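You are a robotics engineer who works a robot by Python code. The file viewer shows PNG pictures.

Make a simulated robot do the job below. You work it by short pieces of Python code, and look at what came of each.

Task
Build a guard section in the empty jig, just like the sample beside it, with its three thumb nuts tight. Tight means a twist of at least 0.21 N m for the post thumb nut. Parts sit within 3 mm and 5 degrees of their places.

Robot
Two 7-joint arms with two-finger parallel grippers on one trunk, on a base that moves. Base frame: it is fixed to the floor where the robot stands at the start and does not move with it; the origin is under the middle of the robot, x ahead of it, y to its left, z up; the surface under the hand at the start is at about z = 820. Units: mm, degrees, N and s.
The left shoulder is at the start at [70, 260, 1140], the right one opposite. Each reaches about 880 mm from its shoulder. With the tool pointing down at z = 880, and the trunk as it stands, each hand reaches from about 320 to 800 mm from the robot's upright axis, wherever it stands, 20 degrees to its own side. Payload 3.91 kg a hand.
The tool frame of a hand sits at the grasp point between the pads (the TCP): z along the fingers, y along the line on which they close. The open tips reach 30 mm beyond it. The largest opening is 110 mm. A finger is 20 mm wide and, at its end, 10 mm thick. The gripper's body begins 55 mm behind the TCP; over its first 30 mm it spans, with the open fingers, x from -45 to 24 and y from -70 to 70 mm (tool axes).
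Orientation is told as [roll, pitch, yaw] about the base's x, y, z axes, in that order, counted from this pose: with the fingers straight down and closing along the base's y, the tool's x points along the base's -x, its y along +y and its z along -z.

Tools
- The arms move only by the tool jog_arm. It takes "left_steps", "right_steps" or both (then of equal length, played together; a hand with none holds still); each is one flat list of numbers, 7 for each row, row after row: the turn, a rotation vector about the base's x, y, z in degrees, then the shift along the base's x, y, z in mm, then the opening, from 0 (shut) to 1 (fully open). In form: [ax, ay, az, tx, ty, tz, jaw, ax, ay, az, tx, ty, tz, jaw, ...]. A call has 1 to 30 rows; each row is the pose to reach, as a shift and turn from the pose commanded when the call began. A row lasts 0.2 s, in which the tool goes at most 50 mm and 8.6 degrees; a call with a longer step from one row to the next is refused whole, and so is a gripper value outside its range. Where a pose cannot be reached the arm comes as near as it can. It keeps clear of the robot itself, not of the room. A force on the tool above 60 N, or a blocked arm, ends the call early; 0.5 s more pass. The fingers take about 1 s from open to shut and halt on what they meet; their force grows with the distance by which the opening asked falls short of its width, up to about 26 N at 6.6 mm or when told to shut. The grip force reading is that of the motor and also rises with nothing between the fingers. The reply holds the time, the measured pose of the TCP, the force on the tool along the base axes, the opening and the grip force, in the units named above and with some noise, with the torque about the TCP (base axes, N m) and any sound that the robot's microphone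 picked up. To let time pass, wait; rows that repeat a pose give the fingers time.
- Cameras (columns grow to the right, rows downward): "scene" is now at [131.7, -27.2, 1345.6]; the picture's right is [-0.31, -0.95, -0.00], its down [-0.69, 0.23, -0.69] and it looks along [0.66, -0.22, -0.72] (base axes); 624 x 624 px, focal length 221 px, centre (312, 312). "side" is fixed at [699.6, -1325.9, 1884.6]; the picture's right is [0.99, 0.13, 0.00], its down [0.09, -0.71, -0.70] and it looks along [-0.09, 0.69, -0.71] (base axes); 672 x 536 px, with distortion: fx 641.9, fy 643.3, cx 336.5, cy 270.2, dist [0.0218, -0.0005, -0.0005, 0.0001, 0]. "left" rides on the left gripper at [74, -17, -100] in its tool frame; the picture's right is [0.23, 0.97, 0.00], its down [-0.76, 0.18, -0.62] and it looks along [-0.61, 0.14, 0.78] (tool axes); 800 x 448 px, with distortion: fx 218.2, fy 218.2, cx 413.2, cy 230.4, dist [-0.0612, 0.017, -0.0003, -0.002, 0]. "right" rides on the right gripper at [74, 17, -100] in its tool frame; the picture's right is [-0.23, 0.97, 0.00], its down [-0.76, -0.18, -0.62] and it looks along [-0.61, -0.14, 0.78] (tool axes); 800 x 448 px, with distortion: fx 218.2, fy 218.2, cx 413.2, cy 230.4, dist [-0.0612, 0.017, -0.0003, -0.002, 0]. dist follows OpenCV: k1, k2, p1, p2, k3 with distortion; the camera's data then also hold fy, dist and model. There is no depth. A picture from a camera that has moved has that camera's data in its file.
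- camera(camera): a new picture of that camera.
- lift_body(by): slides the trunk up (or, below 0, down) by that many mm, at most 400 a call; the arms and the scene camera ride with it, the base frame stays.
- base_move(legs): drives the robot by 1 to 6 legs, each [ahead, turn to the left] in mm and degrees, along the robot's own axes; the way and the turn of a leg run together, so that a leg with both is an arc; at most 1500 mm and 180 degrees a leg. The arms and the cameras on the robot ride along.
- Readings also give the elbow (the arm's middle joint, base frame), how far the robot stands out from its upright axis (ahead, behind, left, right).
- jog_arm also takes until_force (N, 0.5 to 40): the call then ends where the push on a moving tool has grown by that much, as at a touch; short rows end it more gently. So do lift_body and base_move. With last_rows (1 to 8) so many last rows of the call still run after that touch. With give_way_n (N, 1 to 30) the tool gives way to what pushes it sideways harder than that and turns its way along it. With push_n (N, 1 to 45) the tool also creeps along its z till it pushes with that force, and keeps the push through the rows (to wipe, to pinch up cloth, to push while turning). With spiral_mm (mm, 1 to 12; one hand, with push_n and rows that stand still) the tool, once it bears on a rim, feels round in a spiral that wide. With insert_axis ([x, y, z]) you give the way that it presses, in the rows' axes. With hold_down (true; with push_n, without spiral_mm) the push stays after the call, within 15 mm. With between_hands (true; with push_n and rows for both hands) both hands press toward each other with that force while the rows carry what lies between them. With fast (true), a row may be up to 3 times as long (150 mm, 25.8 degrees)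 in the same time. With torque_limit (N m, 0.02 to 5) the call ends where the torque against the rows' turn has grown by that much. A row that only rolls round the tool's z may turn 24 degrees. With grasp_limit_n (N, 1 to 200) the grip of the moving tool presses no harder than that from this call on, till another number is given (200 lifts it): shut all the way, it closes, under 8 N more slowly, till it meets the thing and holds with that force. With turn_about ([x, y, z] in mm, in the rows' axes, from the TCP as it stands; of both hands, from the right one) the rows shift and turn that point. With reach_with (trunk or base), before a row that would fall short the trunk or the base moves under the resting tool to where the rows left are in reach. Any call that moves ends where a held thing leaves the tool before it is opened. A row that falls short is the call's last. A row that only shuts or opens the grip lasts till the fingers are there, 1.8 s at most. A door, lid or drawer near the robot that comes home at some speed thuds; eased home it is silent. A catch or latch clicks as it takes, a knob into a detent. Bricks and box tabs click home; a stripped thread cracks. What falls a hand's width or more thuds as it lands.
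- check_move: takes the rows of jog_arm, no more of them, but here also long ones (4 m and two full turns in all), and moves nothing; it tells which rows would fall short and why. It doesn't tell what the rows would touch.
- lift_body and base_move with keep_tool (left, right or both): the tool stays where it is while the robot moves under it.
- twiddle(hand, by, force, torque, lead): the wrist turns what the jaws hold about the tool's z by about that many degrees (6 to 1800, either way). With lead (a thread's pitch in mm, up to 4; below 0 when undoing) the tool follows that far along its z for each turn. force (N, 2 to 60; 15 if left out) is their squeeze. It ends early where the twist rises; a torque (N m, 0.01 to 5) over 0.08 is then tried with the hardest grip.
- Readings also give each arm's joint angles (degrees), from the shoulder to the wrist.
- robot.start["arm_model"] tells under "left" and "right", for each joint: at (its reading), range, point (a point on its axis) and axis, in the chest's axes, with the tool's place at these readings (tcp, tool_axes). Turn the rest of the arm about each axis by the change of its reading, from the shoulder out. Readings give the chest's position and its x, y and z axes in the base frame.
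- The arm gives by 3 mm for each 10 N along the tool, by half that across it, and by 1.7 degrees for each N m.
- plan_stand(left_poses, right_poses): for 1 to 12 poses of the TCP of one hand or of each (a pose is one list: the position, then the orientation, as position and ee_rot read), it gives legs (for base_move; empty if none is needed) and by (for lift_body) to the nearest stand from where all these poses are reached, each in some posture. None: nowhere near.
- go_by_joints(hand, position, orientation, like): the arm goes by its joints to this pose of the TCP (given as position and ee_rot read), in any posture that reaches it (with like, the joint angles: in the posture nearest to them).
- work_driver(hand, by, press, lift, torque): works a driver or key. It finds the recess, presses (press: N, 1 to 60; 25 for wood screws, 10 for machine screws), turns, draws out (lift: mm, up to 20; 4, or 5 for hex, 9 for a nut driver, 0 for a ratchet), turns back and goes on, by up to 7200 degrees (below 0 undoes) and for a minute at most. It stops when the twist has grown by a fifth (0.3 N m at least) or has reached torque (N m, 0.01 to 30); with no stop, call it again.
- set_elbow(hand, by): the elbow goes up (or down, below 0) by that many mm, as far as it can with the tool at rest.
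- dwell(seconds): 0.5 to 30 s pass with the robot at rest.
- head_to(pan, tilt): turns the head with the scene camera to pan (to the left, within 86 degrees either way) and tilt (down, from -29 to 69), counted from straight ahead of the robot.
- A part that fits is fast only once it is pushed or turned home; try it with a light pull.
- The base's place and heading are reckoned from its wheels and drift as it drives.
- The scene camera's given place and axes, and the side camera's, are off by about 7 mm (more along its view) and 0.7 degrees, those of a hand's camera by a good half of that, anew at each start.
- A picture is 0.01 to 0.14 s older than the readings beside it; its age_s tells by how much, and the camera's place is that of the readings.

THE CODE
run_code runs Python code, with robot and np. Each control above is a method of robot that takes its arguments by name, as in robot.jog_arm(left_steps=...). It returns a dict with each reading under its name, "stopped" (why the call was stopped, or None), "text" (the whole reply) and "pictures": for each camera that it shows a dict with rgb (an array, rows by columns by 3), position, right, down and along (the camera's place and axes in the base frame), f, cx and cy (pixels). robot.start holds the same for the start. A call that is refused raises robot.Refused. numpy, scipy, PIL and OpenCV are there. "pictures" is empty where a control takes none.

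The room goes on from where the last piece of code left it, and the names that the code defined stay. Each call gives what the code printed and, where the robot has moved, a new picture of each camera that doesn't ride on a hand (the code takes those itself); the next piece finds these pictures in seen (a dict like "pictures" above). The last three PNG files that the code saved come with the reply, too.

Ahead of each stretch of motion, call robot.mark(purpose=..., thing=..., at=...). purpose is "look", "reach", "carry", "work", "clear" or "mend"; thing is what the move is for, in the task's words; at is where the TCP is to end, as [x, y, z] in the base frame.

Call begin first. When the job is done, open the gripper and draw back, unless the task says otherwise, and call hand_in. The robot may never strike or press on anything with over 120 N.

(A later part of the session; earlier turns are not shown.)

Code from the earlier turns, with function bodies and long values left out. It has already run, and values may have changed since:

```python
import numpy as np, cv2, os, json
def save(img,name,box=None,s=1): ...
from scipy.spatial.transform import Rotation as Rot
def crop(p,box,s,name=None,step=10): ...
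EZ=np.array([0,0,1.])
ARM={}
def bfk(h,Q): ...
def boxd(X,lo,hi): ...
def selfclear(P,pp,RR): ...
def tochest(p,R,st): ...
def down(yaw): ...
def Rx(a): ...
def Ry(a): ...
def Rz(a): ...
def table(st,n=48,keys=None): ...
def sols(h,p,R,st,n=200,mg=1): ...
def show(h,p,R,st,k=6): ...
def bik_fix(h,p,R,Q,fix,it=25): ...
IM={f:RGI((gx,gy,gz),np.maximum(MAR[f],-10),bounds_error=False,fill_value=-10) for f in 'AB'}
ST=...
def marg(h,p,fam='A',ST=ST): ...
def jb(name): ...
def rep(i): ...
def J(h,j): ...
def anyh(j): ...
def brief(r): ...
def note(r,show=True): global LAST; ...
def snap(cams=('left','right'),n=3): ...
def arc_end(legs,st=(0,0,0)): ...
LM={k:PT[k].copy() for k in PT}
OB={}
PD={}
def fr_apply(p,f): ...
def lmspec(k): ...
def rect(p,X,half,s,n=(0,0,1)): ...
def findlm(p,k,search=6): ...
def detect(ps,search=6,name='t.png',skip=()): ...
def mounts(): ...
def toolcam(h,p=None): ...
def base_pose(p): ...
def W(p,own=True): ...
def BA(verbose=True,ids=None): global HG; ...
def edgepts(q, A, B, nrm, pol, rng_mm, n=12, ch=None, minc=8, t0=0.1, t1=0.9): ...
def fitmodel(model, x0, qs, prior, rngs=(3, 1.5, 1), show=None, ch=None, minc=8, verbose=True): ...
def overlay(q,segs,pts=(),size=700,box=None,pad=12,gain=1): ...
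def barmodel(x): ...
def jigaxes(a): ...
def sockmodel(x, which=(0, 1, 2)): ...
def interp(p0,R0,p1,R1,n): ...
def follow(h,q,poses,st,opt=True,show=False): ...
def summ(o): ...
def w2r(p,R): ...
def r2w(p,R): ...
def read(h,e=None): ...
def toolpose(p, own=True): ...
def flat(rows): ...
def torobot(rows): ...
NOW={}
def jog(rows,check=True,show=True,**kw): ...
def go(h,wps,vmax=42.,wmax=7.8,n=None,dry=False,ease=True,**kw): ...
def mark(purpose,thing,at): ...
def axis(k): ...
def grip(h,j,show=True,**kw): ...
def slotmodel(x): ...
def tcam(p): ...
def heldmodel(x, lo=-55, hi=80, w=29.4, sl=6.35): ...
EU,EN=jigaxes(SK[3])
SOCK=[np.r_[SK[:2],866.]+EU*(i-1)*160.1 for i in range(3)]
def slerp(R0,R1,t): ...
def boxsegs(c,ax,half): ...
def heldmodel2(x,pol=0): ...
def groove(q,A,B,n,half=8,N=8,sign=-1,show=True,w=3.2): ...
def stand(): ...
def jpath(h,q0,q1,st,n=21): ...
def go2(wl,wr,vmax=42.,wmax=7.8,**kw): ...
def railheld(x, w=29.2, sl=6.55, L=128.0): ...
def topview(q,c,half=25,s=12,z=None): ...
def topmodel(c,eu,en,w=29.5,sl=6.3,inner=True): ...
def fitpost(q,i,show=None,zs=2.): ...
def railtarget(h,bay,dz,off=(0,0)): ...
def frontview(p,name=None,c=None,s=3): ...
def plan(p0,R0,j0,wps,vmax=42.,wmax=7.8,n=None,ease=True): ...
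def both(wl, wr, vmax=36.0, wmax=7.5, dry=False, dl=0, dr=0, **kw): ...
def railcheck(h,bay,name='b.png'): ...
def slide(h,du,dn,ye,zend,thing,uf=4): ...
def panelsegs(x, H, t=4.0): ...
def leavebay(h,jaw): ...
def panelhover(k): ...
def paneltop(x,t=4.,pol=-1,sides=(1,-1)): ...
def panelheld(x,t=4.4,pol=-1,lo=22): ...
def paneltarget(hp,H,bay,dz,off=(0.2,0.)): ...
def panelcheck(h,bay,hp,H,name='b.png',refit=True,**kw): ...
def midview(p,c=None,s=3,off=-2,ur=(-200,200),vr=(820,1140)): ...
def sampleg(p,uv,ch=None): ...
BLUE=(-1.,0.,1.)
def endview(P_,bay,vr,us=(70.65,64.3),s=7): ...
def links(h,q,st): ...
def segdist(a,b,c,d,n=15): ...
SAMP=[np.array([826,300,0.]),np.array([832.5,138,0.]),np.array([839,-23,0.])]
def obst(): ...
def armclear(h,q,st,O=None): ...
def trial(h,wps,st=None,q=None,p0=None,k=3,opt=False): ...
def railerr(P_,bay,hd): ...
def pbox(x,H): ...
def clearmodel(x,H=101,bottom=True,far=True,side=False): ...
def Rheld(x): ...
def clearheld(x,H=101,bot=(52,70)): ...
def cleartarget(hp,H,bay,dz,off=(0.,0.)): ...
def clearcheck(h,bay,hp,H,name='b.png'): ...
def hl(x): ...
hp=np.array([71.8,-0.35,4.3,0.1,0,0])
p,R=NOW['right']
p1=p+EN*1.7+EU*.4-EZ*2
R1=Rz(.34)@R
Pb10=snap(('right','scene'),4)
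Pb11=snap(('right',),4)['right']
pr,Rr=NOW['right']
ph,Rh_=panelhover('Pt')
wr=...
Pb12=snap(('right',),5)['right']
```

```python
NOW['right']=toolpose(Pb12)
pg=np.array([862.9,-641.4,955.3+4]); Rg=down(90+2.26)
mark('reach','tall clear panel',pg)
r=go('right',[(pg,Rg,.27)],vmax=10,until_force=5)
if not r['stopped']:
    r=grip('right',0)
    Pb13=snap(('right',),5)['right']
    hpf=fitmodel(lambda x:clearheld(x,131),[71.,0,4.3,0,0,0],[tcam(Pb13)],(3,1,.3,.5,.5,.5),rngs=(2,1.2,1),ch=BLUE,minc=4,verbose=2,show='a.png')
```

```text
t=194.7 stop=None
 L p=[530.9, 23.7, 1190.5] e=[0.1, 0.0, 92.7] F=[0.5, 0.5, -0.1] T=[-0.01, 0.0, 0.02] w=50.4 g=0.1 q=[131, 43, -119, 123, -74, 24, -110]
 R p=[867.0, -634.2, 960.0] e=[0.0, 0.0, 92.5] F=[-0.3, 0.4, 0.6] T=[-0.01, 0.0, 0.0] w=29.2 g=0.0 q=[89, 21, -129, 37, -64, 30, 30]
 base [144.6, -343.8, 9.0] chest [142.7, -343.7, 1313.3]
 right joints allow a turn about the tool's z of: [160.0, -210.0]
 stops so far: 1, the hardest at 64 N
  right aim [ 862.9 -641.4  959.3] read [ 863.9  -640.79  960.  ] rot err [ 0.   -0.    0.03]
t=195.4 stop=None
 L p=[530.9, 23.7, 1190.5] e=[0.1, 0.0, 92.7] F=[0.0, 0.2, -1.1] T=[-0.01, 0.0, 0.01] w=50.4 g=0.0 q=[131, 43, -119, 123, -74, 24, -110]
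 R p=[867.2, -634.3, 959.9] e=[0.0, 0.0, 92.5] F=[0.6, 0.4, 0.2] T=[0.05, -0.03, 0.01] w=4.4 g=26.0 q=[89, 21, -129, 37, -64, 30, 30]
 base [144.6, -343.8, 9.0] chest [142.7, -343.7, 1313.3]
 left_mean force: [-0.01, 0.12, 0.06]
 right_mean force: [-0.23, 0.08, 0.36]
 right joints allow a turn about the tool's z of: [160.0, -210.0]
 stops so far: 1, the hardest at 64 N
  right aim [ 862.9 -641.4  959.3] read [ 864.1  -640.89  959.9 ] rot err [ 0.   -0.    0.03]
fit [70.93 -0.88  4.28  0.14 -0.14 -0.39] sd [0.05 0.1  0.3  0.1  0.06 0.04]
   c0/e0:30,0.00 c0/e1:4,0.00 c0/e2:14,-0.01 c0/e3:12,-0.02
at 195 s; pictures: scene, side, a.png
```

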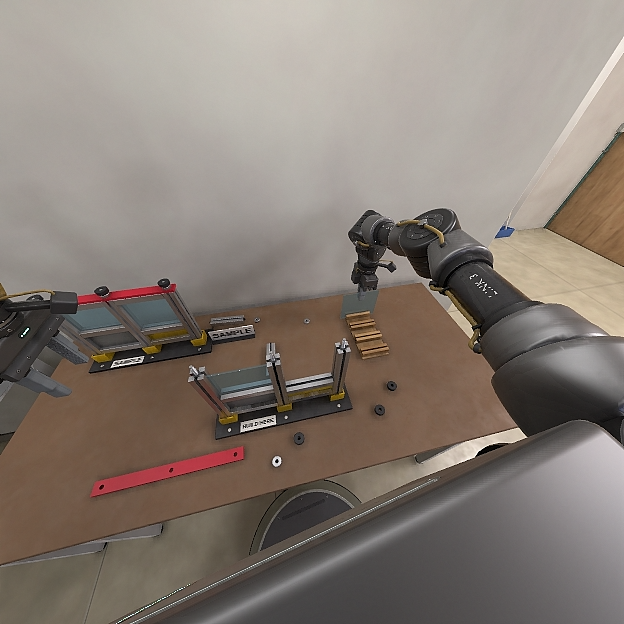

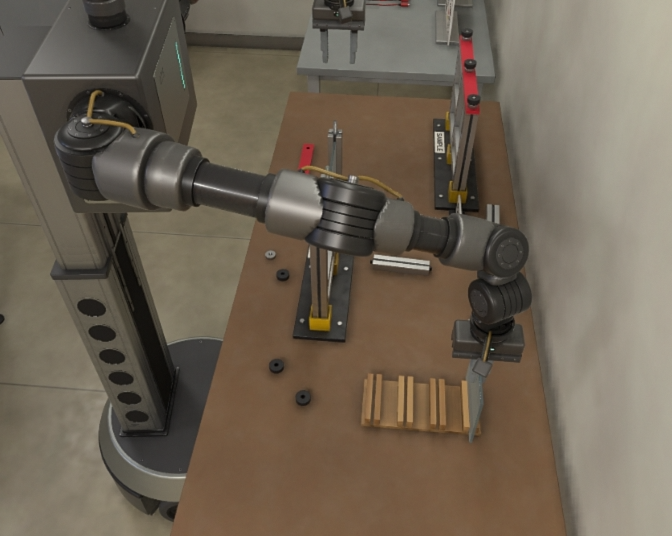

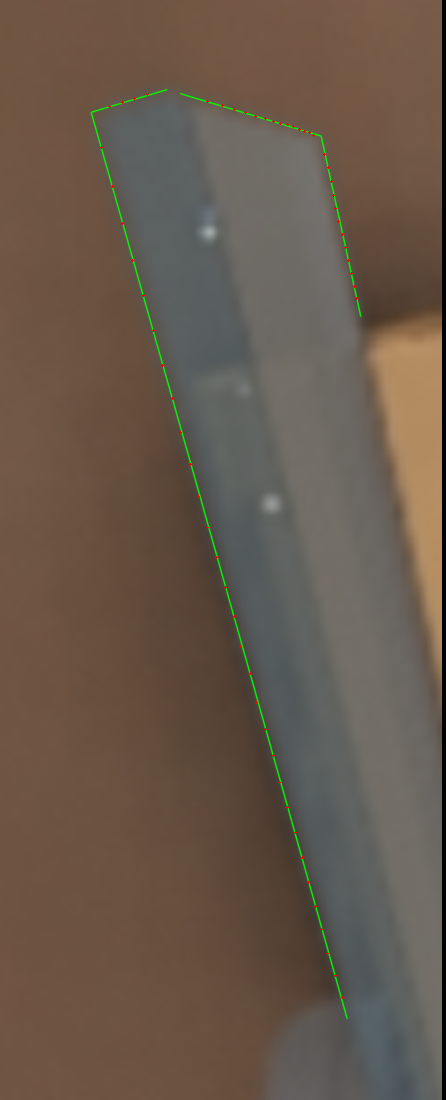

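```python
hp=np.array([70.8,-0.4,4.3,0.1,0,0]); pr,Rr=NOW['right']
a,Ra=cleartarget(hp,131,1,44,(0,.8)); b,_=cleartarget(hp,131,1,5.5,(0,.8)); print(a,b)
wr=[(pr+EZ*35,Rr,0,14),(np.array([845,-625,1090.]),Rr,0),(np.array([735,-520,1225.]),Ra,0),(np.array([615,-410,1270.]),Ra,0),(a,Ra,0,22),(b,Ra,0,10)]
trial('right',wr,k=4,opt=True); go('right',wr,dry=True)
mark('carry','tall clear panel (right bay)',b)
r=go('right',wr)
Pb14,du,dn,ye=clearcheck('right',1,hp,131)
```

```text
[ 553.3 -393.5 1264.9] [ 553.3 -393.5 1226.4]
   [ 863 -641  970] [  90   21 -128   37  -65   30   29] m 19 j5 err 0.0 self 242 (183, 'upper/post2')
   [ 855 -634 1055] [ 102   25 -130   50  -69   30   34] m 15 j5 err 0.0 self 246 (234, 'upper/post2')
   [ 784 -567 1185] [ 123   26 -132   80  -70   34   55] m 14 j5 err 0.0 self 230 (236, 'fl/post2')
   [ 681 -461 1255] [ 136   20 -126  101  -64   39   83] m 20 j5 err 0.0 self 206 (210, 'fl/post2')
   [ 585 -401 1269] [ 141   16 -117  116  -58   39  105] m 26 j5 err 0.0 self 190 (206, 'fl/post2')
   [ 553 -393 1242] [ 139   16 -114  123  -56   34  114] m 21 j4 err 0.0 self 166 (181, 'fl/post2')
   [ 553 -393 1226] [ 137   15 -114  124  -56   32  115] m 20 j4 err 0.0 self 169 (166, 'fl/post1')
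23 rows every row is in reach
t=200.5 stop=None
 L p=[531.0, 23.9, 1190.4] e=[0.1, 0.0, 92.7] F=[-0.4, -0.9, -0.1] T=[0.03, 0.02, 0.0] w=50.4 g=0.1 q=[131, 43, -119, 123, -74, 25, -110]
 R p=[554.8, -388.3, 1226.3] e=[0.0, 0.0, 92.5] F=[-0.3, -0.2, -1.6] T=[-0.01, 0.01, 0.01] w=4.4 g=25.9 q=[132, 17, -106, 124, -64, 31, 115]
 base [144.6, -343.8, 9.0] chest [142.8, -343.5, 1312.9]
 right joints allow a turn about the tool's z of: [50.0, -290.0]
 stops so far: 1, the hardest at 64 N
  right aim [ 553.3 -393.5 1226.4] read [ 552.59 -393.76 1226.3 ] rot err [-0.    0.   -0.05]
['h2', 'h3', 'j1n', 'j2f', 'j2n', 'j3n', 'n1', 's3', 'w1', 'w2', 'w3'] [-0.01  0.07  0.08  0.28  0.02  0.06]
fit [  -0.08   -0.08 1085.06    0.32] sd [0.07 0.1  0.71 0.21]
panel foot against the near post: EU -0.54 EN -0.67, yaw -0.00 pitch -0.07 lean 0.08, clear above 6.0
at 201 s; pictures: scene, side, b.png
```

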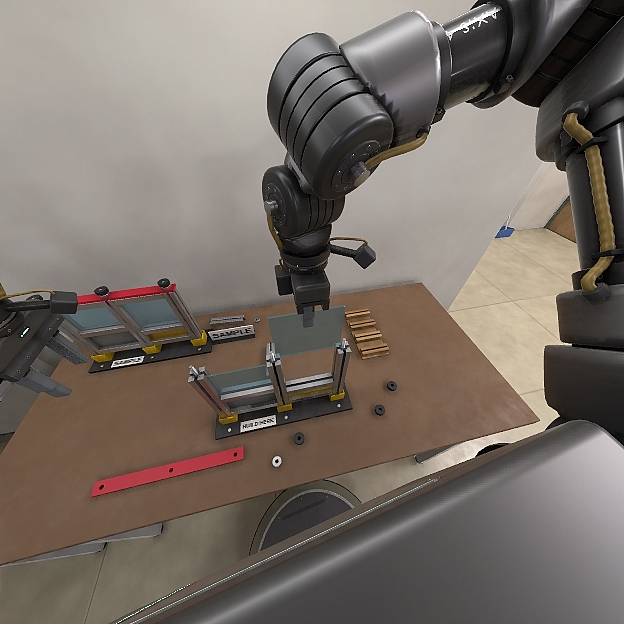

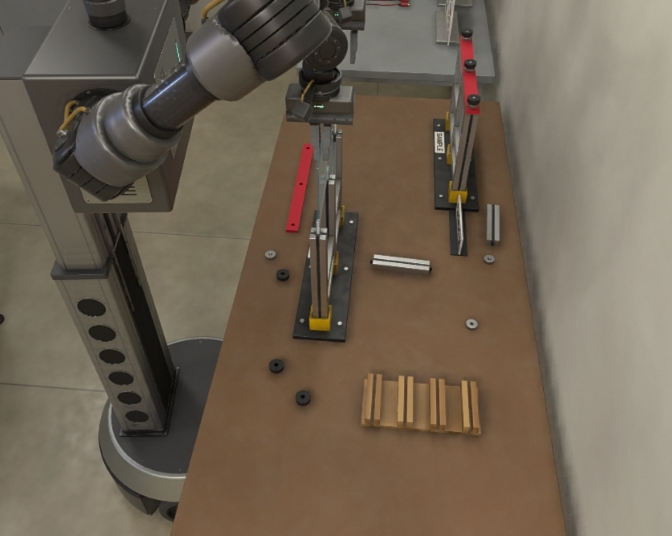

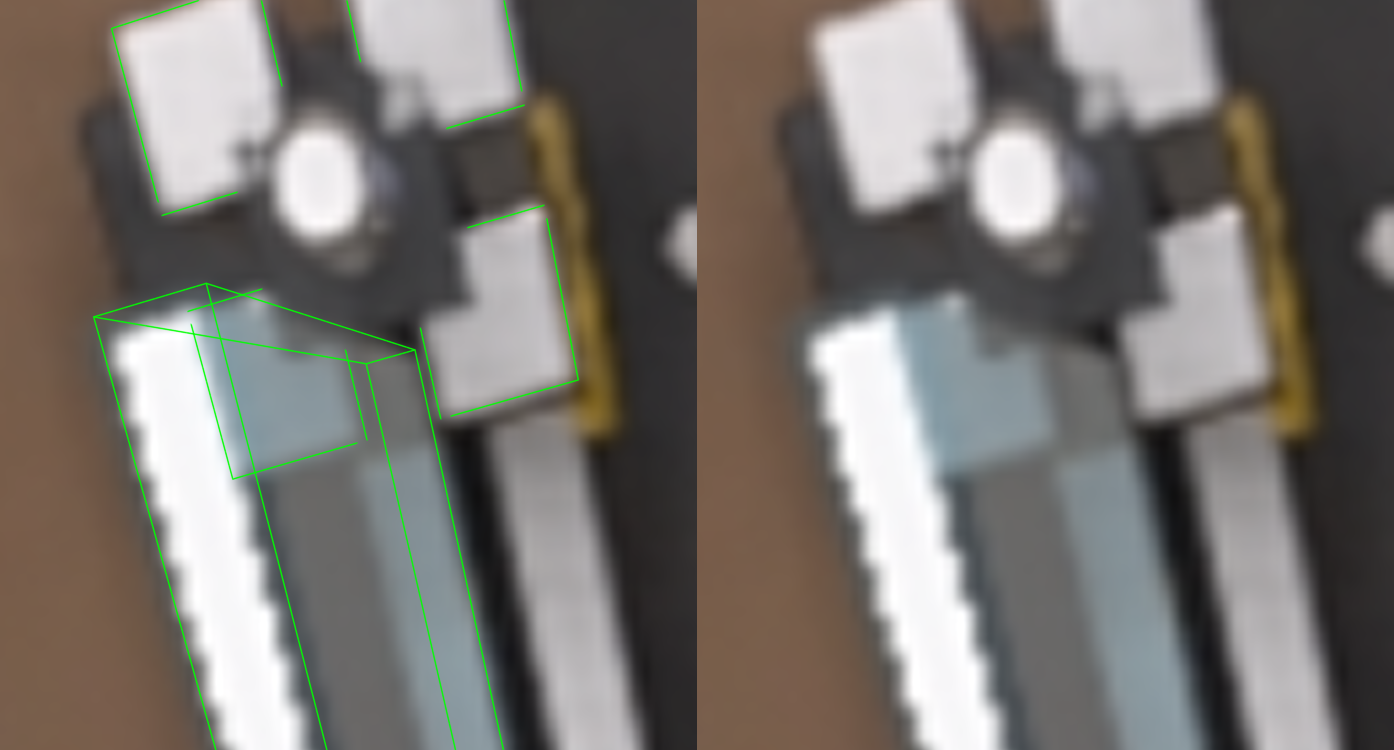

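```python
r=slide('right',-0.4,-0.6,0.,1072,'tall clear panel (right bay)')
```

```text
t=207.3 stop=None
 L p=[530.8, 23.8, 1190.5] e=[0.0, 0.0, 92.7] F=[0.5, 0.5, 0.3] T=[-0.05, -0.04, -0.02] w=50.4 g=0.1 q=[131, 43, -119, 123, -75, 25, -110]
 R p=[555.6, -387.9, 1072.4] e=[0.0, 0.0, 92.4] F=[0.1, -0.9, -0.6] T=[-0.04, 0.07, -0.04] w=4.4 g=25.9 q=[114, 13, -116, 126, -60, 7, 117]
 base [144.6, -343.8, 9.0] chest [143.1, -344.3, 1311.6]
 right joints allow a turn about the tool's z of: [50.0, -290.0]
 stops so far: 1, the hardest at 64 N
  right aim [ 552.54 -393.46 1072.  ] read [ 553.39 -393.35 1072.4 ] rot err [-0.06 -0.08 -0.15]
at 207 s; pictures: scene, side
```

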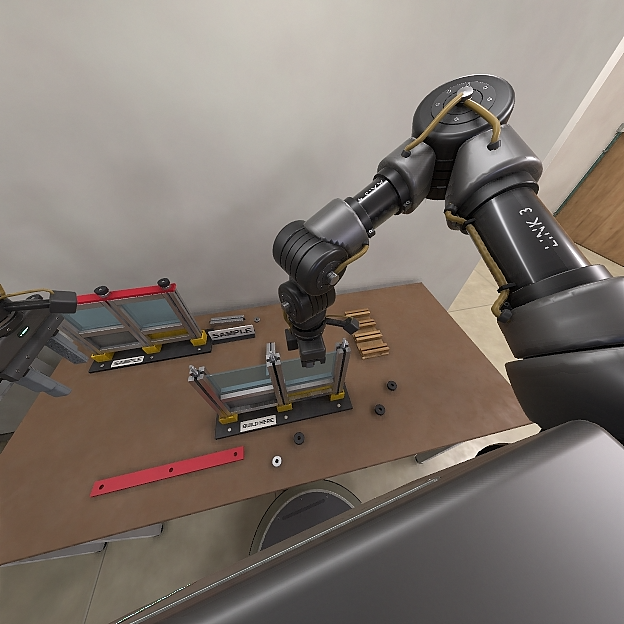

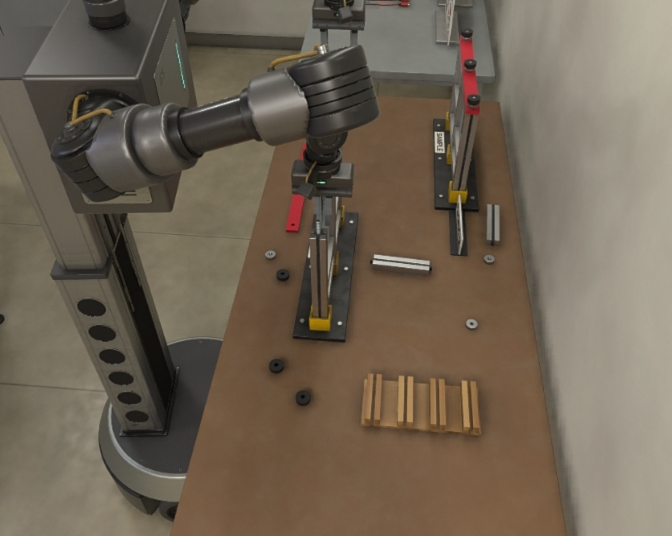

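```python
Pb15=snap(('right',),4)['right']
mark('clear','tall clear panel (right bay)',NOW['right'][0])
r=grip('right',.27,show=False)
Pb16=snap(('right','scene'),4)
detect([Pb16['right'],Pb16['scene']],search=5,name=None); BA(0)
NOW['right']=toolpose(Pb16['right']); print(NOW['right'][0])
save(np.hstack([crop(p,(300,0,500,270),3,step=0) for p in (Pb15,Pb16['right'])]),'a.png')
save(midview(Pb16['scene'],off=0),'b.png')
print({k:np.round(v,1) for k,v in LM.items()})
```

```text
[ 553.64 -392.77 1071.75]
{'h1': array([426.5, 145.9, 825.6]), 'h2': array([434. , -14.1, 825.7]), 'h3': array([ 441.5, -174.2,  825.4]), 'j1f': array([ 583.4, -152.3,  832.2]), 'j1n': array([ 503.1, -155.6,  832.2]), 'j2f': array([ 589.7, -312. ,  832.3]), 'j2n': array([ 509.6, -315.4,  832.2]), 'j3f': array([ 596.2, -472. ,  832.2]), 'j3n': array([ 516.1, -475.2,  832.2]), 'n1': array([ 449.6, -345.6,  832. ]), 'n2': array([ 484.6, -593.4,  832. ]), 'n3': array([ 549.5, -659.4,  831.9]), 's1': array([785.3, 296.2, 832.2]), 's2': array([791.5, 136.2, 832.2]), 's3': array([797.9, -24.1, 832.3]), 'w1': array([ 407.5, -281.8,  825.1]), 'w2': array([ 872.2, -430.8,  825. ]), 'w3': array([ 914.6, -229.9,  825.2])}
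at 208 s; pictures: scene, side, a.png, b.png
```

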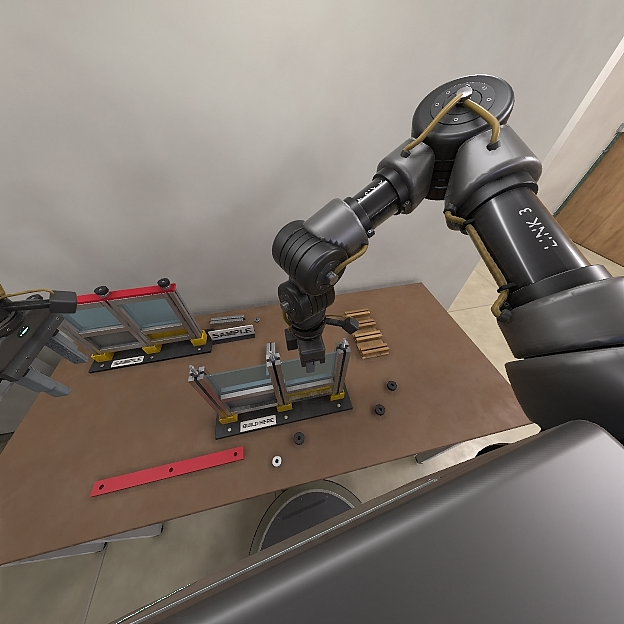

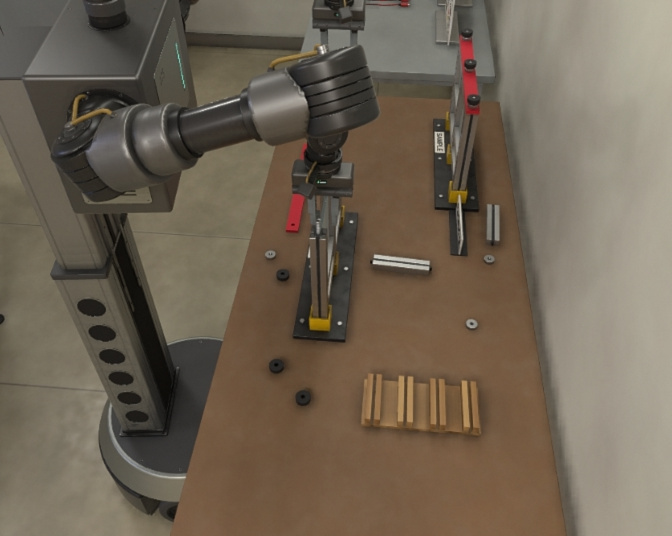

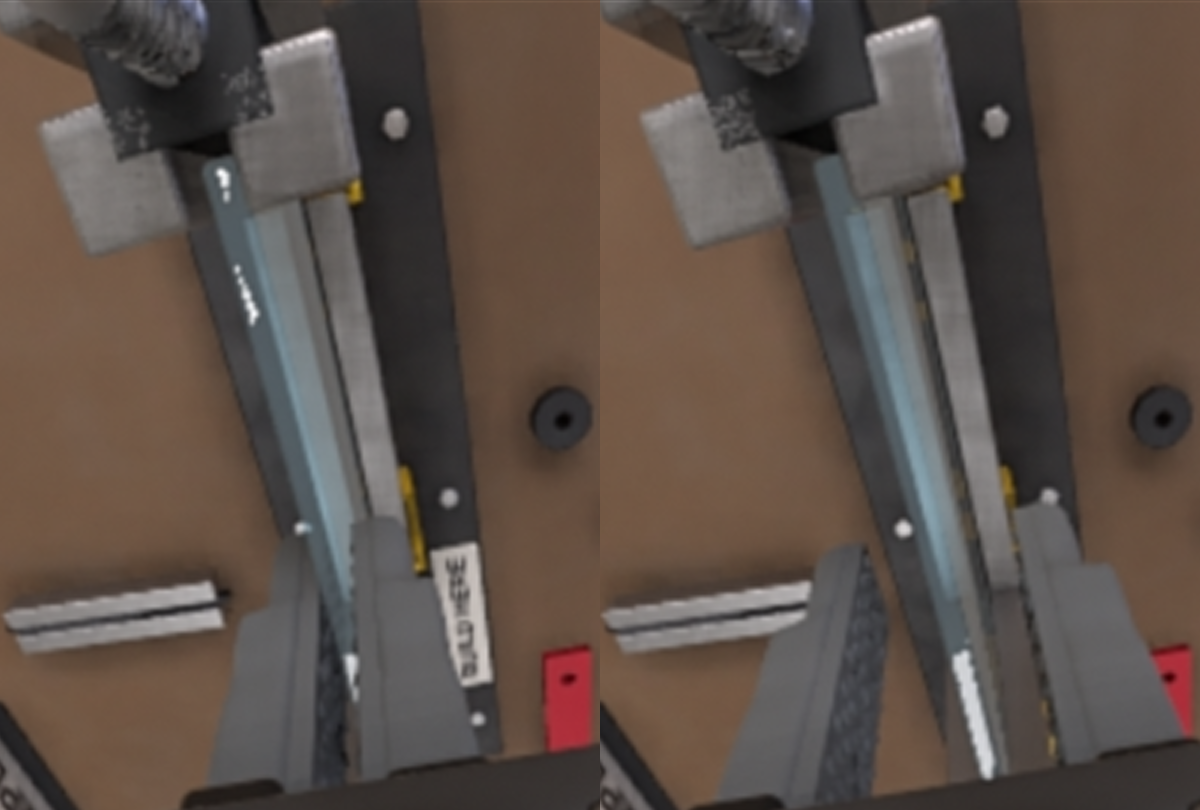

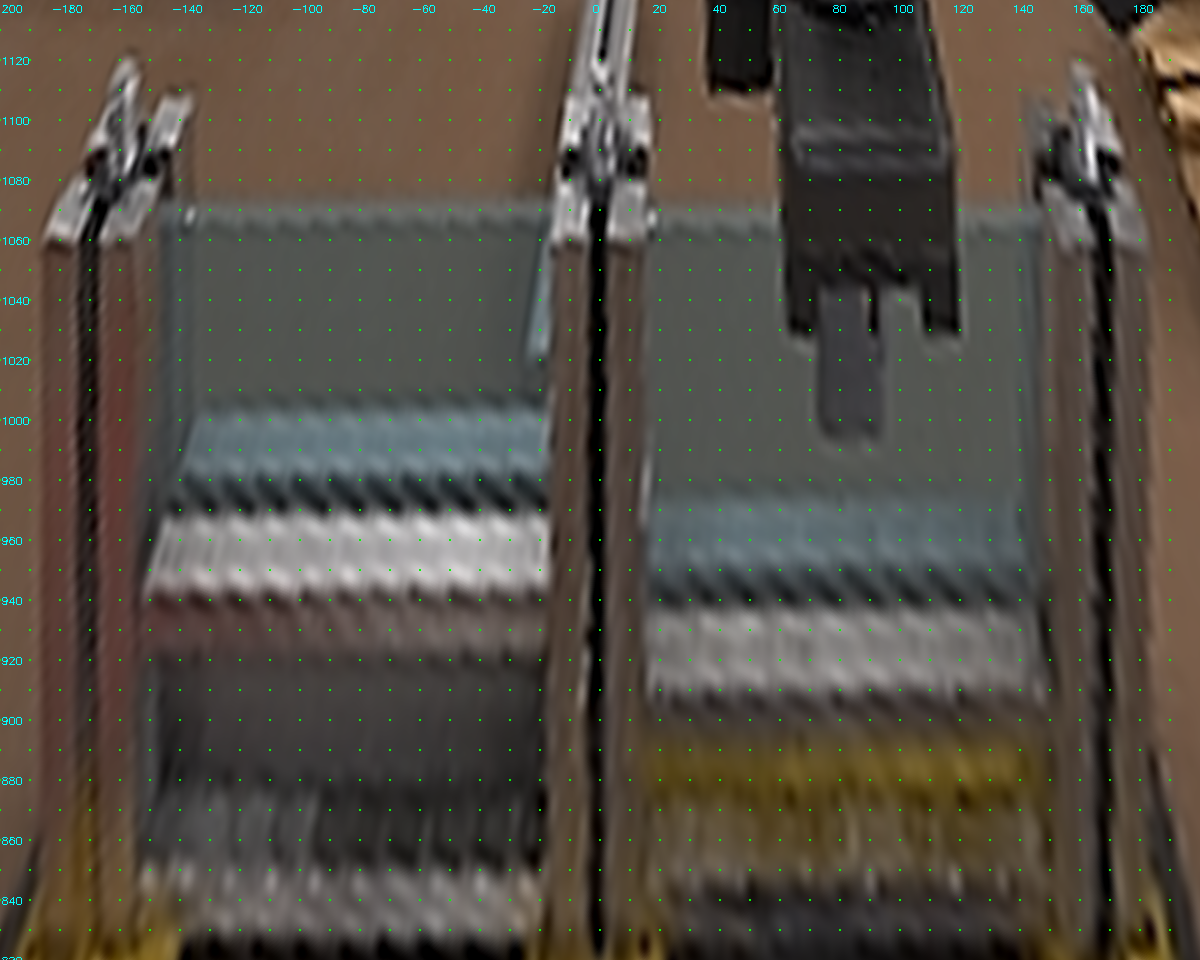

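```python
print(ST.min(0),ST.max(0),[len(np.unique(ST[:,i])) for i in range(4)],IM.keys(),[ (g.min(),g.max()) for g in IM['A'].grid])
```

```text
[   0. -450.  -40. 1200.] [ 300.   50.   40. 1425.] [16, 21, 17, 6] dict_keys(['A', 'B']) [(np.float64(200.0), np.float64(800.0)), (np.float64(-900.0), np.float64(200.0)), (np.float64(-600.0), np.float64(150.0))]
at 208 s; pictures: none, as the robot has not moved
```

```python
def vsolve(h,p,R,S,q0=None,it=45):
    m=ARM[h]; rg=m['rng']; n=len(S); a=np.radians(S[:,2]); Rb=np.zeros((n,3,3)); Rb[:,0,0]=Rb[:,1,1]=np.cos(a); Rb[:,1,0]=np.sin(a); Rb[:,0,1]=-np.sin(a); Rb[:,2,2]=1
    o=S[:,[0,1,3]]; pc=np.einsum('nji,nj->ni',Rb,np.array(p,float)-o); Rc=Rb.transpose(0,2,1)@R
    Q=np.tile(np.array(q0 if q0 is not None else [95,20,-122,90,-58,5,0.],float),(n,1)); lo,hi=rg[:,0].copy(),rg[:,1].copy(); lo[6],hi[6]=-1e3,1e3
    for k in range(it):
        pp,RR,P,A=bfk(h,Q)
        e=np.c_[(pc-pp)/300,Rot.from_matrix(Rc@RR.transpose(0,2,1)).as_rotvec()]
        J=np.concatenate([np.cross(A,pp[:,None]-P)/300,A],2).transpose(0,2,1)
        Ji=J.transpose(0,2,1)@np.linalg.inv(J@J.transpose(0,2,1)+5e-4*np.eye(6))
        dq=np.degrees(np.einsum('nij,nj->ni',Ji,e))
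        if k<it-8:
            g=np.exp(-(Q-lo)/8)-np.exp(-(hi-Q)/8); N=np.eye(7)-Ji@J; dn_=np.einsum('nij,nj->ni',N,g)*20; dq+=dn_*np.minimum(1,3/(np.abs(dn_).max(1)+1e-9))[:,None]
        dq*=np.minimum(1,20/(np.abs(dq).max(1)+1e-9))[:,None]; Q=np.clip(Q+dq,lo,hi)
    pp,RR,P,A=bfk(h,Q); ok=(np.linalg.norm(pc-pp,axis=1)<1.5)&(Rot.from_matrix(Rc@RR.transpose(0,2,1)).magnitude()<.015)
    mar=np.minimum(Q-lo,hi-Q).min(1); sc=selfclear(P,pp,RR)
    Pw=np.einsum('nij,nkj->nki',Rb,np.concatenate([P,pp[:,None]],1))+o[:,None]; Aw=np.einsum('nij,nkj->nki',Rb,A)
    pts=[];rad=[]
    for a_,b_,r_,k in ((Pw[:,2],Pw[:,3],60,8),(Pw[:,3],Pw[:,4],50,8),(Pw[:,4],Pw[:,5],58,3),(Pw[:,5]-Aw[:,5]*35,Pw[:,5]+Aw[:,5]*35,50,3),(Pw[:,5],Pw[:,6],48,2)):
        for t in np.linspace(0,1,k): pts.append(a_*(1-t)+b_*t); rad.append(r_)
    X=np.stack(pts,1); cl=np.full(n,1e3)
    for c in (SOCK[1],SAMP[1]):
        d=X-np.r_[c[:2],0]; Y=np.stack([d@EN,d@EU,d[...,2]],-1); cl=np.minimum(cl,(boxd(Y,(-16,-182,800),(16,182,1118))-np.array(rad)).min(1))
    return Q,np.where(ok,mar,-10),cl,sc
G=np.array([[x,y,a,z] for x in (100,140,180,220,260) for y in np.arange(-560,101,60) for a in np.arange(-40,41,10) for z in (1270,1320,1370,1420)],float); print(len(G))
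TK={'R6':((926.6,-112.5,852),88),'w3':((914.6,-230,850),0),'w2':((872,-431,850),0),'w1':((407.5,-282,850),0),'n1':((449.6,-345.6,852),0),'n2':((484.6,-593,852),0),'n3':((549.5,-659,852),0),'bar':((434,-14,850),92),
 'b0':((546.6,-233.7,1165),92),'b1':((553,-393.7,1165),92),'s0':((543.5,-153.7,1160),0),'s1':((549.8,-313.7,1160),0),'s2':((556,-473.7,1160),0)}
import time; t0=time.time(); VS={}
for h in ('left','right'):
    for k,(p,yw) in TK.items():
        Q,mar,cl,sc=vsolve(h,p,down(yw),G); VS[h,k]=(Q,mar,cl,sc,np.minimum(np.minimum(mar,cl/2.5),sc/3))
print(time.time()-t0)
for k in TK: print(k,[(h,round(VS[h,k][4].max()),G[VS[h,k][4].argmax()].tolist(),int((VS[h,k][4]>8).sum())) for h in ('left','right')])
```

```text
2160
11.455511331558228
R6 [('left', 8, [180.0, -560.0, -30.0, 1270.0], 2), ('right', 16, [260.0, 100.0, 40.0, 1370.0], 155)]
w3 [('left', 29, [260.0, -560.0, -40.0, 1420.0], 363), ('right', 29, [260.0, 100.0, 40.0, 1420.0], 362)]
w2 [('left', 29, [260.0, -560.0, -40.0, 1420.0], 282), ('right', 34, [260.0, -20.0, 10.0, 1420.0], 677)]
w1 [('left', 21, [100.0, -560.0, 40.0, 1320.0], 205), ('right', 22, [140.0, 40.0, -40.0, 1270.0], 454)]
n1 [('left', 8, [100.0, -560.0, 40.0, 1270.0], 0), ('right', 7, [100.0, -80.0, -30.0, 1270.0], 0)]
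n2 [('left', 16, [260.0, -500.0, -40.0, 1320.0], 119), ('right', 21, [220.0, 40.0, 20.0, 1270.0], 1700)]
n3 [('left', 28, [100.0, -560.0, -40.0, 1420.0], 226), ('right', 39, [140.0, -200.0, 0.0, 1420.0], 1747)]
bar [('left', 31, [260.0, -440.0, -40.0, 1370.0], 1468), ('right', 22, [140.0, -200.0, 40.0, 1270.0], 253)]
b0 [('left', 29, [260.0, -560.0, 40.0, 1270.0], 733), ('right', 27, [140.0, -200.0, 0.0, 1270.0], 743)]
b1 [('left', 28, [140.0, -440.0, 0.0, 1270.0], 557), ('right', 27, [220.0, -140.0, -30.0, 1270.0], 928)]
s0 [('left', 29, [100.0, -80.0, -20.0, 1270.0], 816), ('right', 29, [140.0, -320.0, 30.0, 1270.0], 642)]
s1 [('left', 29, [140.0, -140.0, -30.0, 1270.0], 646), ('right', 29, [180.0, -560.0, 40.0, 1270.0], 834)]
s2 [('left', 29, [140.0, -320.0, -30.0, 1270.0], 457), ('right', 28, [100.0, -560.0, 20.0, 1270.0], 975)]
at 208 s; pictures: none, as the robot has not moved
```

```python
def pair(a,bs):
    # best hand for picking a and placing at any of bs
    return {h:np.minimum(VS[h,a][4],np.max([VS[h,b][4] for b in bs],0)) for h in ('left','right')}
JOBS={'R6':pair('R6',['b0','b1']),'bar':pair('bar',['s1'])}
for k in ('w1','w2','w3','n1','n2','n3'): JOBS[k]=pair(k,['s0','s1','s2'])
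def line(i):
    return '%s '%G[i].astype(int).tolist()+' '.join('%s:%s'%(k,'/'.join('%s%.0f'%(h[0].upper(),v[h][i]) for h in v if v[h][i]>3) or '-') for k,v in JOBS.items())+' | '+' '.join('%s:%s'%(k,'/'.join('%s%.0f'%(h[0].upper(),VS[h,k][4][i]) for h in ('left','right') if VS[h,k][4][i]>3) or '-') for k in ('b0','b1','s0','s1','s2'))
best={k:np.maximum(v['left'],v['right']) for k,v in JOBS.items()}
for combo in (['R6'],['R6','w3','w2'],['R6','w3','w2','bar'],['bar','w1','n2','n3'],['bar','w3','w2'],['w3','w2','w1','n2','n3']):
    sc=np.min([best[k] for k in combo],0); print(combo)
    for i in np.argsort(-sc)[:7]: print('  ',line(i))
```

```text
['R6']
   [220, 100, 30, 1420] R6:R10 bar:- w1:R8 w2:R10 w3:R10 n1:- n2:R10 n3:- | b0:- b1:R10 s0:- s1:- s2:R10
   [220, 100, 20, 1320] R6:R9 bar:- w1:R9 w2:R13 w3:R13 n1:- n2:R12 n3:R13 | b0:- b1:R9 s0:- s1:- s2:R13
   [220, 100, 20, 1370] R6:R9 bar:- w1:R16 w2:R17 w3:R17 n1:- n2:R8 n3:R16 | b0:- b1:R9 s0:- s1:- s2:R17
   [260, -140, -40, 1370] R6:L8 bar:- w1:R9 w2:- w3:L11 n1:- n2:R14 n3:R26 | b0:- b1:L19/R21 s0:- s1:L11/R11 s2:L11/R26
   [260, -80, -40, 1420] R6:L8 bar:- w1:R9 w2:- w3:L19 n1:- n2:R18 n3:R24 | b0:L8/R7 b1:L13/R26 s0:- s1:L19/R17 s2:L4/R24
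   [260, -140, -40, 1320] R6:L8 bar:- w1:R7 w2:L12 w3:L12 n1:- n2:R13 n3:R24 | b0:R3 b1:L21/R23 s0:- s1:L11/R13 s2:L12/R26
   [260, -80, -40, 1370] R6:L8 bar:- w1:R9 w2:- w3:L20 n1:- n2:R17 n3:R25 | b0:L6/R9 b1:L14/R27 s0:- s1:L20/R19 s2:L4/R25
['R6', 'w3', 'w2']
   [220, 100, 30, 1420] R6:R10 bar:- w1:R8 w2:R10 w3:R10 n1:- n2:R10 n3:- | b0:- b1:R10 s0:- s1:- s2:R10
   [220, 100, 20, 1320] R6:R9 bar:- w1:R9 w2:R13 w3:R13 n1:- n2:R12 n3:R13 | b0:- b1:R9 s0:- s1:- s2:R13
   [220, 100, 20, 1370] R6:R9 bar:- w1:R16 w2:R17 w3:R17 n1:- n2:R8 n3:R16 | b0:- b1:R9 s0:- s1:- s2:R17
   [260, -140, -40, 1320] R6:L8 bar:- w1:R7 w2:L12 w3:L12 n1:- n2:R13 n3:R24 | b0:R3 b1:L21/R23 s0:- s1:L11/R13 s2:L12/R26
   [260, -200, -40, 1320] R6:L7 bar:- w1:- w2:L19 w3:L19 n1:- n2:R12 n3:R24 | b0:- b1:L15/R16 s0:- s1:R5 s2:L19/R25
   [260, -200, -40, 1370] R6:L7 bar:- w1:- w2:L17 w3:L17 n1:- n2:R13 n3:R23 | b0:- b1:L15/R14 s0:- s1:R3 s2:L17/R23
   [180, 100, 30, 1370] R6:R7 bar:- w1:R11 w2:R10 w3:R11 n1:- n2:R11 n3:- | b0:- b1:R10 s0:- s1:- s2:R11
['R6', 'w3', 'w2', 'bar']
   [260, -380, 0, 1320] R6:L6 bar:- w1:- w2:R9 w3:L6 n1:- n2:R6 n3:R9 | b0:- b1:L15/R10 s0:- s1:R9 s2:L6
   [260, -380, 40, 1270] R6:R3 bar:- w1:- w2:R23 w3:R23 n1:- n2:- n3:- | b0:L12/R7 b1:- s0:L22/R23 s1:- s2:-
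   [220, 100, 40, 1420] R6:R4 bar:- w1:R4 w2:R4 w3:R4 n1:- n2:- n3:- | b0:- b1:R4 s0:- s1:- s2:R4
   [220, -200, -40, 1370] R6:L7 bar:- w1:R3 w2:L8 w3:L21 n1:- n2:R13 n3:R20 | b0:- b1:L17/R11 s0:- s1:- s2:L21/R20
   [260, -320, 30, 1270] R6:- bar:- w1:- w2:R20 w3:R20 n1:- n2:- n3:- | b0:L12/R4 b1:- s0:L19/R20 s1:- s2:-
   [180, 100, 30, 1370] R6:R7 bar:- w1:R11 w2:R10 w3:R11 n1:- n2:R11 n3:- | b0:- b1:R10 s0:- s1:- s2:R11
   [260, -200, -30, 1320] R6:L5 bar:- w1:- w2:L9 w3:L9 n1:- n2:R11 n3:R17 | b0:- b1:L18/R18 s0:- s1:L8/R13 s2:L9/R17
['bar', 'w1', 'n2', 'n3']
   [100, -560, 20, 1420] R6:- bar:L24 w1:L15 w2:- w3:- n1:- n2:R14 n3:R26 | b0:L24 b1:L20/R20 s0:L21 s1:L24/R8 s2:L10/R26
   [140, -80, -30, 1370] R6:- bar:L14 w1:R14 w2:- w3:- n1:- n2:R17 n3:R15 | b0:L26/R11 b1:L10/R25 s0:L12 s1:L20/R20 s2:R23
   [100, -140, -20, 1370] R6:- bar:L18 w1:L5/R14 w2:- w3:- n1:- n2:R14 n3:R23 | b0:L27/R12 b1:L7/R25 s0:L19 s1:L18/R22 s2:R23
   [100, -560, 10, 1270] R6:- bar:L23 w1:L14 w2:- w3:- n1:- n2:L5/R15 n3:R21 | b0:L19 b1:L27/R9 s0:L15 s1:L23 s2:L22/R21
   [100, -500, 10, 1270] R6:- bar:L25 w1:L14 w2:- w3:- n1:R5 n2:R14 n3:R23 | b0:L23 b1:L25/R18 s0:L18 s1:L25/R5 s2:L14/R26
   [140, -140, -30, 1370] R6:- bar:L14 w1:R14 w2:- w3:- n1:- n2:R15 n3:R24 | b0:L15/R4 b1:L18/R22 s0:- s1:L28/R13 s2:L6/R24
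   [100, -440, 20, 1370] R6:- bar:L16 w1:L14/R8 w2:- w3:- n1:- n2:R13 n3:R25 | b0:L25/R14 b1:L5/R25 s0:L24 s1:L16/R25 s2:R15
['bar', 'w3', 'w2']
   [260, -500, 40, 1270] R6:- bar:L17 w1:L12 w2:R15 w3:R15 n1:- n2:- n3:- | b0:L26/R21 b1:L7 s0:L26/R10 s1:L17/R15 s2:-
   [260, -440, 40, 1270] R6:- bar:L9 w1:L6 w2:R18 w3:R18 n1:- n2:- n3:- | b0:L19/R19 b1:- s0:L27/R18 s1:L9/R3 s2:-
   [260, -440, 30, 1270] R6:- bar:L17 w1:- w2:R12 w3:R9 n1:- n2:- n3:- | b0:L18/R18 b1:L7 s0:L17/R8 s1:L17/R12 s2:-
   [260, -380, 30, 1270] R6:- bar:L9 w1:- w2:R15 w3:R15 n1:- n2:- n3:- | b0:L20/R16 b1:- s0:L17/R15 s1:L9 s2:-
   [220, -380, 30, 1270] R6:- bar:L7 w1:- w2:R18 w3:R16 n1:- n2:- n3:- | b0:L18/R19 b1:- s0:L26/R18 s1:L7/R4 s2:-
   [260, -440, 40, 1320] R6:- bar:L7 w1:L9 w2:R16 w3:R16 n1:- n2:- n3:- | b0:L17/R18 b1:- s0:L25/R16 s1:L7 s2:-
   [220, -440, 40, 1270] R6:- bar:L7 w1:L7 w2:R21 w3:R21 n1:- n2:- n3:- | b0:L16/R22 b1:- s0:L24/R21 s1:L7/R5 s2:-
['w3', 'w2', 'w1', 'n2', 'n3']
   [260, 100, 10, 1370] R6:R4 bar:- w1:R15 w2:R20 w3:R20 n1:- n2:R18 n3:R20 | b0:- b1:R4 s0:- s1:- s2:R20
   [260, 100, 20, 1420] R6:R6 bar:- w1:R13 w2:R17 w3:R17 n1:- n2:R13 n3:R13 | b0:- b1:R6 s0:- s1:- s2:R17
   [260, 100, 20, 1370] R6:R4 bar:- w1:R13 w2:R13 w3:R13 n1:- n2:R13 n3:R13 | b0:- b1:R4 s0:- s1:- s2:R13
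   [260, 40, 10, 1420] R6:- bar:- w1:R10 w2:R10 w3:R10 n1:- n2:R10 n3:R10 | b0:- b1:- s0:- s1:- s2:R10
   [180, 40, 20, 1370] R6:- bar:- w1:R10 w2:R10 w3:R13 n1:- n2:R15 n3:R18 | b0:- b1:R4 s0:- s1:- s2:R18
   [220, 40, 10, 1370] R6:- bar:- w1:R10 w2:R14 w3:R10 n1:- n2:R14 n3:R14 | b0:- b1:- s0:- s1:- s2:R14
   [220, 40, 20, 1370] R6:- bar:- w1:R9 w2:R13 w3:R13 n1:- n2:R13 n3:R13 | b0:- b1:- s0:- s1:- s2:R13
at 208 s; pictures: none, as the robot has not moved
```

```python
G2=np.array([[x,y,a,z] for x in (160,190,220,250,280) for y in np.arange(-440,-199,40) for a in (-35,-25,-15,-5,5,15,25,35,45) for z in (1250,1290,1330,1370)],float); print(len(G2))
TK2=dict(TK); TK2['R6']=((925.5,-145,852),88)
VS2={}
for h in ('left','right'):
    for k,(p,yw) in TK2.items():
        Q,mar,cl,sc=vsolve(h,p,down(yw),G2); VS2[h,k]=(Q,mar,cl,sc,np.minimum(np.minimum(mar,cl/2.5),sc/3))
def line2(i,V=VS2,GG=G2,keys=None):
    return '%s '%GG[i].astype(int).tolist()+' '.join('%s:%s'%(k,'/'.join('%s%.0f'%(h[0].upper(),V[h,k][4][i]) for h in ('left','right') if V[h,k][4][i]>3) or '-') for k in (keys or TK2))
s=lambda h,k:VS2[h,k][4]
L,R_='left','right'
for name,sc in (('R: R6+bay',np.minimum(s(R_,'R6'),np.maximum(s(R_,'b0'),s(R_,'b1')))),('L: R6+bay',np.minimum(s(L,'R6'),np.maximum(s(L,'b0'),s(L,'b1')))),
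    ('R all',np.min([s(R_,'R6'),np.maximum(s(R_,'b0'),s(R_,'b1')),s(L,'s1'),s(R_,'w2'),s(R_,'w3'),s(R_,'s0')],0)),
    ('L all',np.min([s(L,'R6'),np.maximum(s(L,'b0'),s(L,'b1')),s(L,'s1'),s(L,'bar'),s(L,'w3')],0))):
    print(name)
    for i in np.argsort(-sc)[:8]: print('  ',line2(i))
```

```text
1260
R: R6+bay
   [280, -440, 45, 1250] R6:R20 w3:R25 w2:R24 w1:- n1:- n2:- n3:- bar:L24 b0:L18/R15 b1:- s0:L26/R21 s1:L8 s2:-
   [280, -400, 35, 1250] R6:R15 w3:R24 w2:R24 w1:- n1:- n2:- n3:- bar:L14 b0:L21/R16 b1:- s0:L18/R17 s1:L10 s2:-
   [280, -440, 45, 1290] R6:R18 w3:R26 w2:R27 w1:L5 n1:- n2:- n3:- bar:L25 b0:L16/R13 b1:- s0:L25/R20 s1:L6 s2:-
   [250, -440, 45, 1250] R6:R13 w3:R24 w2:R24 w1:L4 n1:- n2:- n3:- bar:L24 b0:L15/R16 b1:- s0:L23/R24 s1:L6 s2:-
   [220, -400, 45, 1250] R6:R15 w3:R25 w2:R24 w1:- n1:- n2:- n3:- bar:L24 b0:L8/R10 b1:- s0:L16/R26 s1:- s2:-
   [280, -440, 45, 1330] R6:R10 w3:R26 w2:R28 w1:L8 n1:- n2:- n3:- bar:L26 b0:L14/R12 b1:- s0:L24/R19 s1:L4 s2:-
   [250, -360, 35, 1250] R6:R16 w3:R24 w2:R24 w1:- n1:- n2:- n3:- bar:L16 b0:L14/R9 b1:- s0:L24/R24 s1:L3 s2:-
   [250, -400, 45, 1250] R6:R20 w3:R25 w2:R24 w1:- n1:- n2:- n3:- bar:L24 b0:L11/R8 b1:- s0:L19/R24 s1:- s2:-
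L: R6+bay
   [190, -360, -15, 1250] R6:L16 w3:L16 w2:- w1:- n1:- n2:R14 n3:R23 bar:- b0:- b1:L17/R15 s0:- s1:L5/R4 s2:L22/R26
   [190, -320, -15, 1290] R6:L16 w3:L12 w2:- w1:- n1:- n2:R12 n3:R24 bar:- b0:- b1:L22/R19 s0:- s1:L8/R8 s2:L15/R22
   [160, -320, -25, 1290] R6:L16 w3:L22 w2:- w1:- n1:- n2:R11 n3:R24 bar:- b0:- b1:L16/R9 s0:- s1:L3 s2:L26/R19
   [190, -320, -15, 1250] R6:L16 w3:L14 w2:- w1:- n1:- n2:R13 n3:R23 bar:- b0:- b1:L24/R21 s0:- s1:L10/R10 s2:L16/R24
   [250, -360, -5, 1290] R6:L16 w3:L20 w2:R3 w1:- n1:- n2:R5 n3:R15 bar:- b0:- b1:L16/R14 s0:- s1:R11 s2:L9/R4
   [160, -320, -25, 1250] R6:L16 w3:L20 w2:- w1:- n1:- n2:R11 n3:R24 bar:- b0:- b1:L18/R10 s0:- s1:L5 s2:L26/R19
   [220, -320, -15, 1370] R6:L16 w3:L10 w2:- w1:- n1:- n2:R11 n3:R26 bar:L13 b0:- b1:L17/R17 s0:- s1:L3/R6 s2:L11/R15
   [160, -280, -25, 1290] R6:L16 w3:L18 w2:- w1:- n1:- n2:R11 n3:R24 bar:- b0:- b1:L23/R14 s0:- s1:L9/R4 s2:L20/R23
R all
   [280, -400, 35, 1250] R6:R15 w3:R24 w2:R24 w1:- n1:- n2:- n3:- bar:L14 b0:L21/R16 b1:- s0:L18/R17 s1:L10 s2:-
   [280, -440, 45, 1250] R6:R20 w3:R25 w2:R24 w1:- n1:- n2:- n3:- bar:L24 b0:L18/R15 b1:- s0:L26/R21 s1:L8 s2:-
   [280, -320, 25, 1250] R6:R16 w3:R24 w2:R25 w1:- n1:- n2:- n3:- bar:- b0:L18/R8 b1:- s0:L12/R18 s1:L6 s2:-
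   [280, -440, 45, 1290] R6:R18 w3:R26 w2:R27 w1:L5 n1:- n2:- n3:- bar:L25 b0:L16/R13 b1:- s0:L25/R20 s1:L6 s2:-
   [250, -440, 45, 1250] R6:R13 w3:R24 w2:R24 w1:L4 n1:- n2:- n3:- bar:L24 b0:L15/R16 b1:- s0:L23/R24 s1:L6 s2:-
   [280, -360, 35, 1250] R6:R20 w3:R25 w2:R24 w1:- n1:- n2:- n3:- bar:L11 b0:L16/R8 b1:- s0:L19/R21 s1:L5 s2:-
   [280, -440, 45, 1330] R6:R10 w3:R26 w2:R28 w1:L8 n1:- n2:- n3:- bar:L26 b0:L14/R12 b1:- s0:L24/R19 s1:L4 s2:-
   [280, -320, 25, 1290] R6:R9 w3:R25 w2:R26 w1:- n1:- n2:- n3:R3 bar:L8 b0:L15/R6 b1:- s0:L10/R15 s1:L3 s2:-
L all
   [220, -200, -25, 1370] R6:L14 w3:L16 w2:- w1:R6 n1:- n2:R12 n3:R27 bar:L10 b0:R3 b1:L15/R22 s0:- s1:L15/R14 s2:L6/R21
   [280, -200, -25, 1370] R6:L11 w3:L26 w2:- w1:- n1:- n2:R12 n3:R28 bar:L10 b0:- b1:L10/R9 s0:- s1:L10/R14 s2:R8
   [250, -240, -15, 1370] R6:L15 w3:L11 w2:- w1:- n1:- n2:R11 n3:R29 bar:L10 b0:R5 b1:L9/R8 s0:- s1:L14/R16 s2:R5
   [190, -200, -35, 1370] R6:L14 w3:L25 w2:- w1:R5 n1:- n2:R13 n3:R25 bar:L10 b0:- b1:L25/R14 s0:- s1:L9/R4 s2:L18/R23
   [220, -240, -25, 1370] R6:L14 w3:L24 w2:- w1:R4 n1:- n2:R11 n3:R26 bar:L10 b0:- b1:L20/R19 s0:- s1:L8/R9 s2:L11/R21
   [160, -200, -35, 1370] R6:L15 w3:L6 w2:- w1:R5 n1:- n2:R13 n3:R24 bar:L11 b0:- b1:L27/R12 s0:- s1:L12 s2:L20/R20
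   [250, -280, -15, 1370] R6:L15 w3:L25 w2:- w1:- n1:- n2:R11 n3:R28 bar:L11 b0:- b1:L13/R12 s0:- s1:L6/R10 s2:L5/R6
   [250, -320, -5, 1330] R6:L16 w3:L6 w2:R3 w1:- n1:- n2:R12 n3:R23 bar:L5 b0:R3 b1:L13/R7 s0:- s1:L8/R14 s2:-
at 208 s; pictures: none, as the robot has not moved
```

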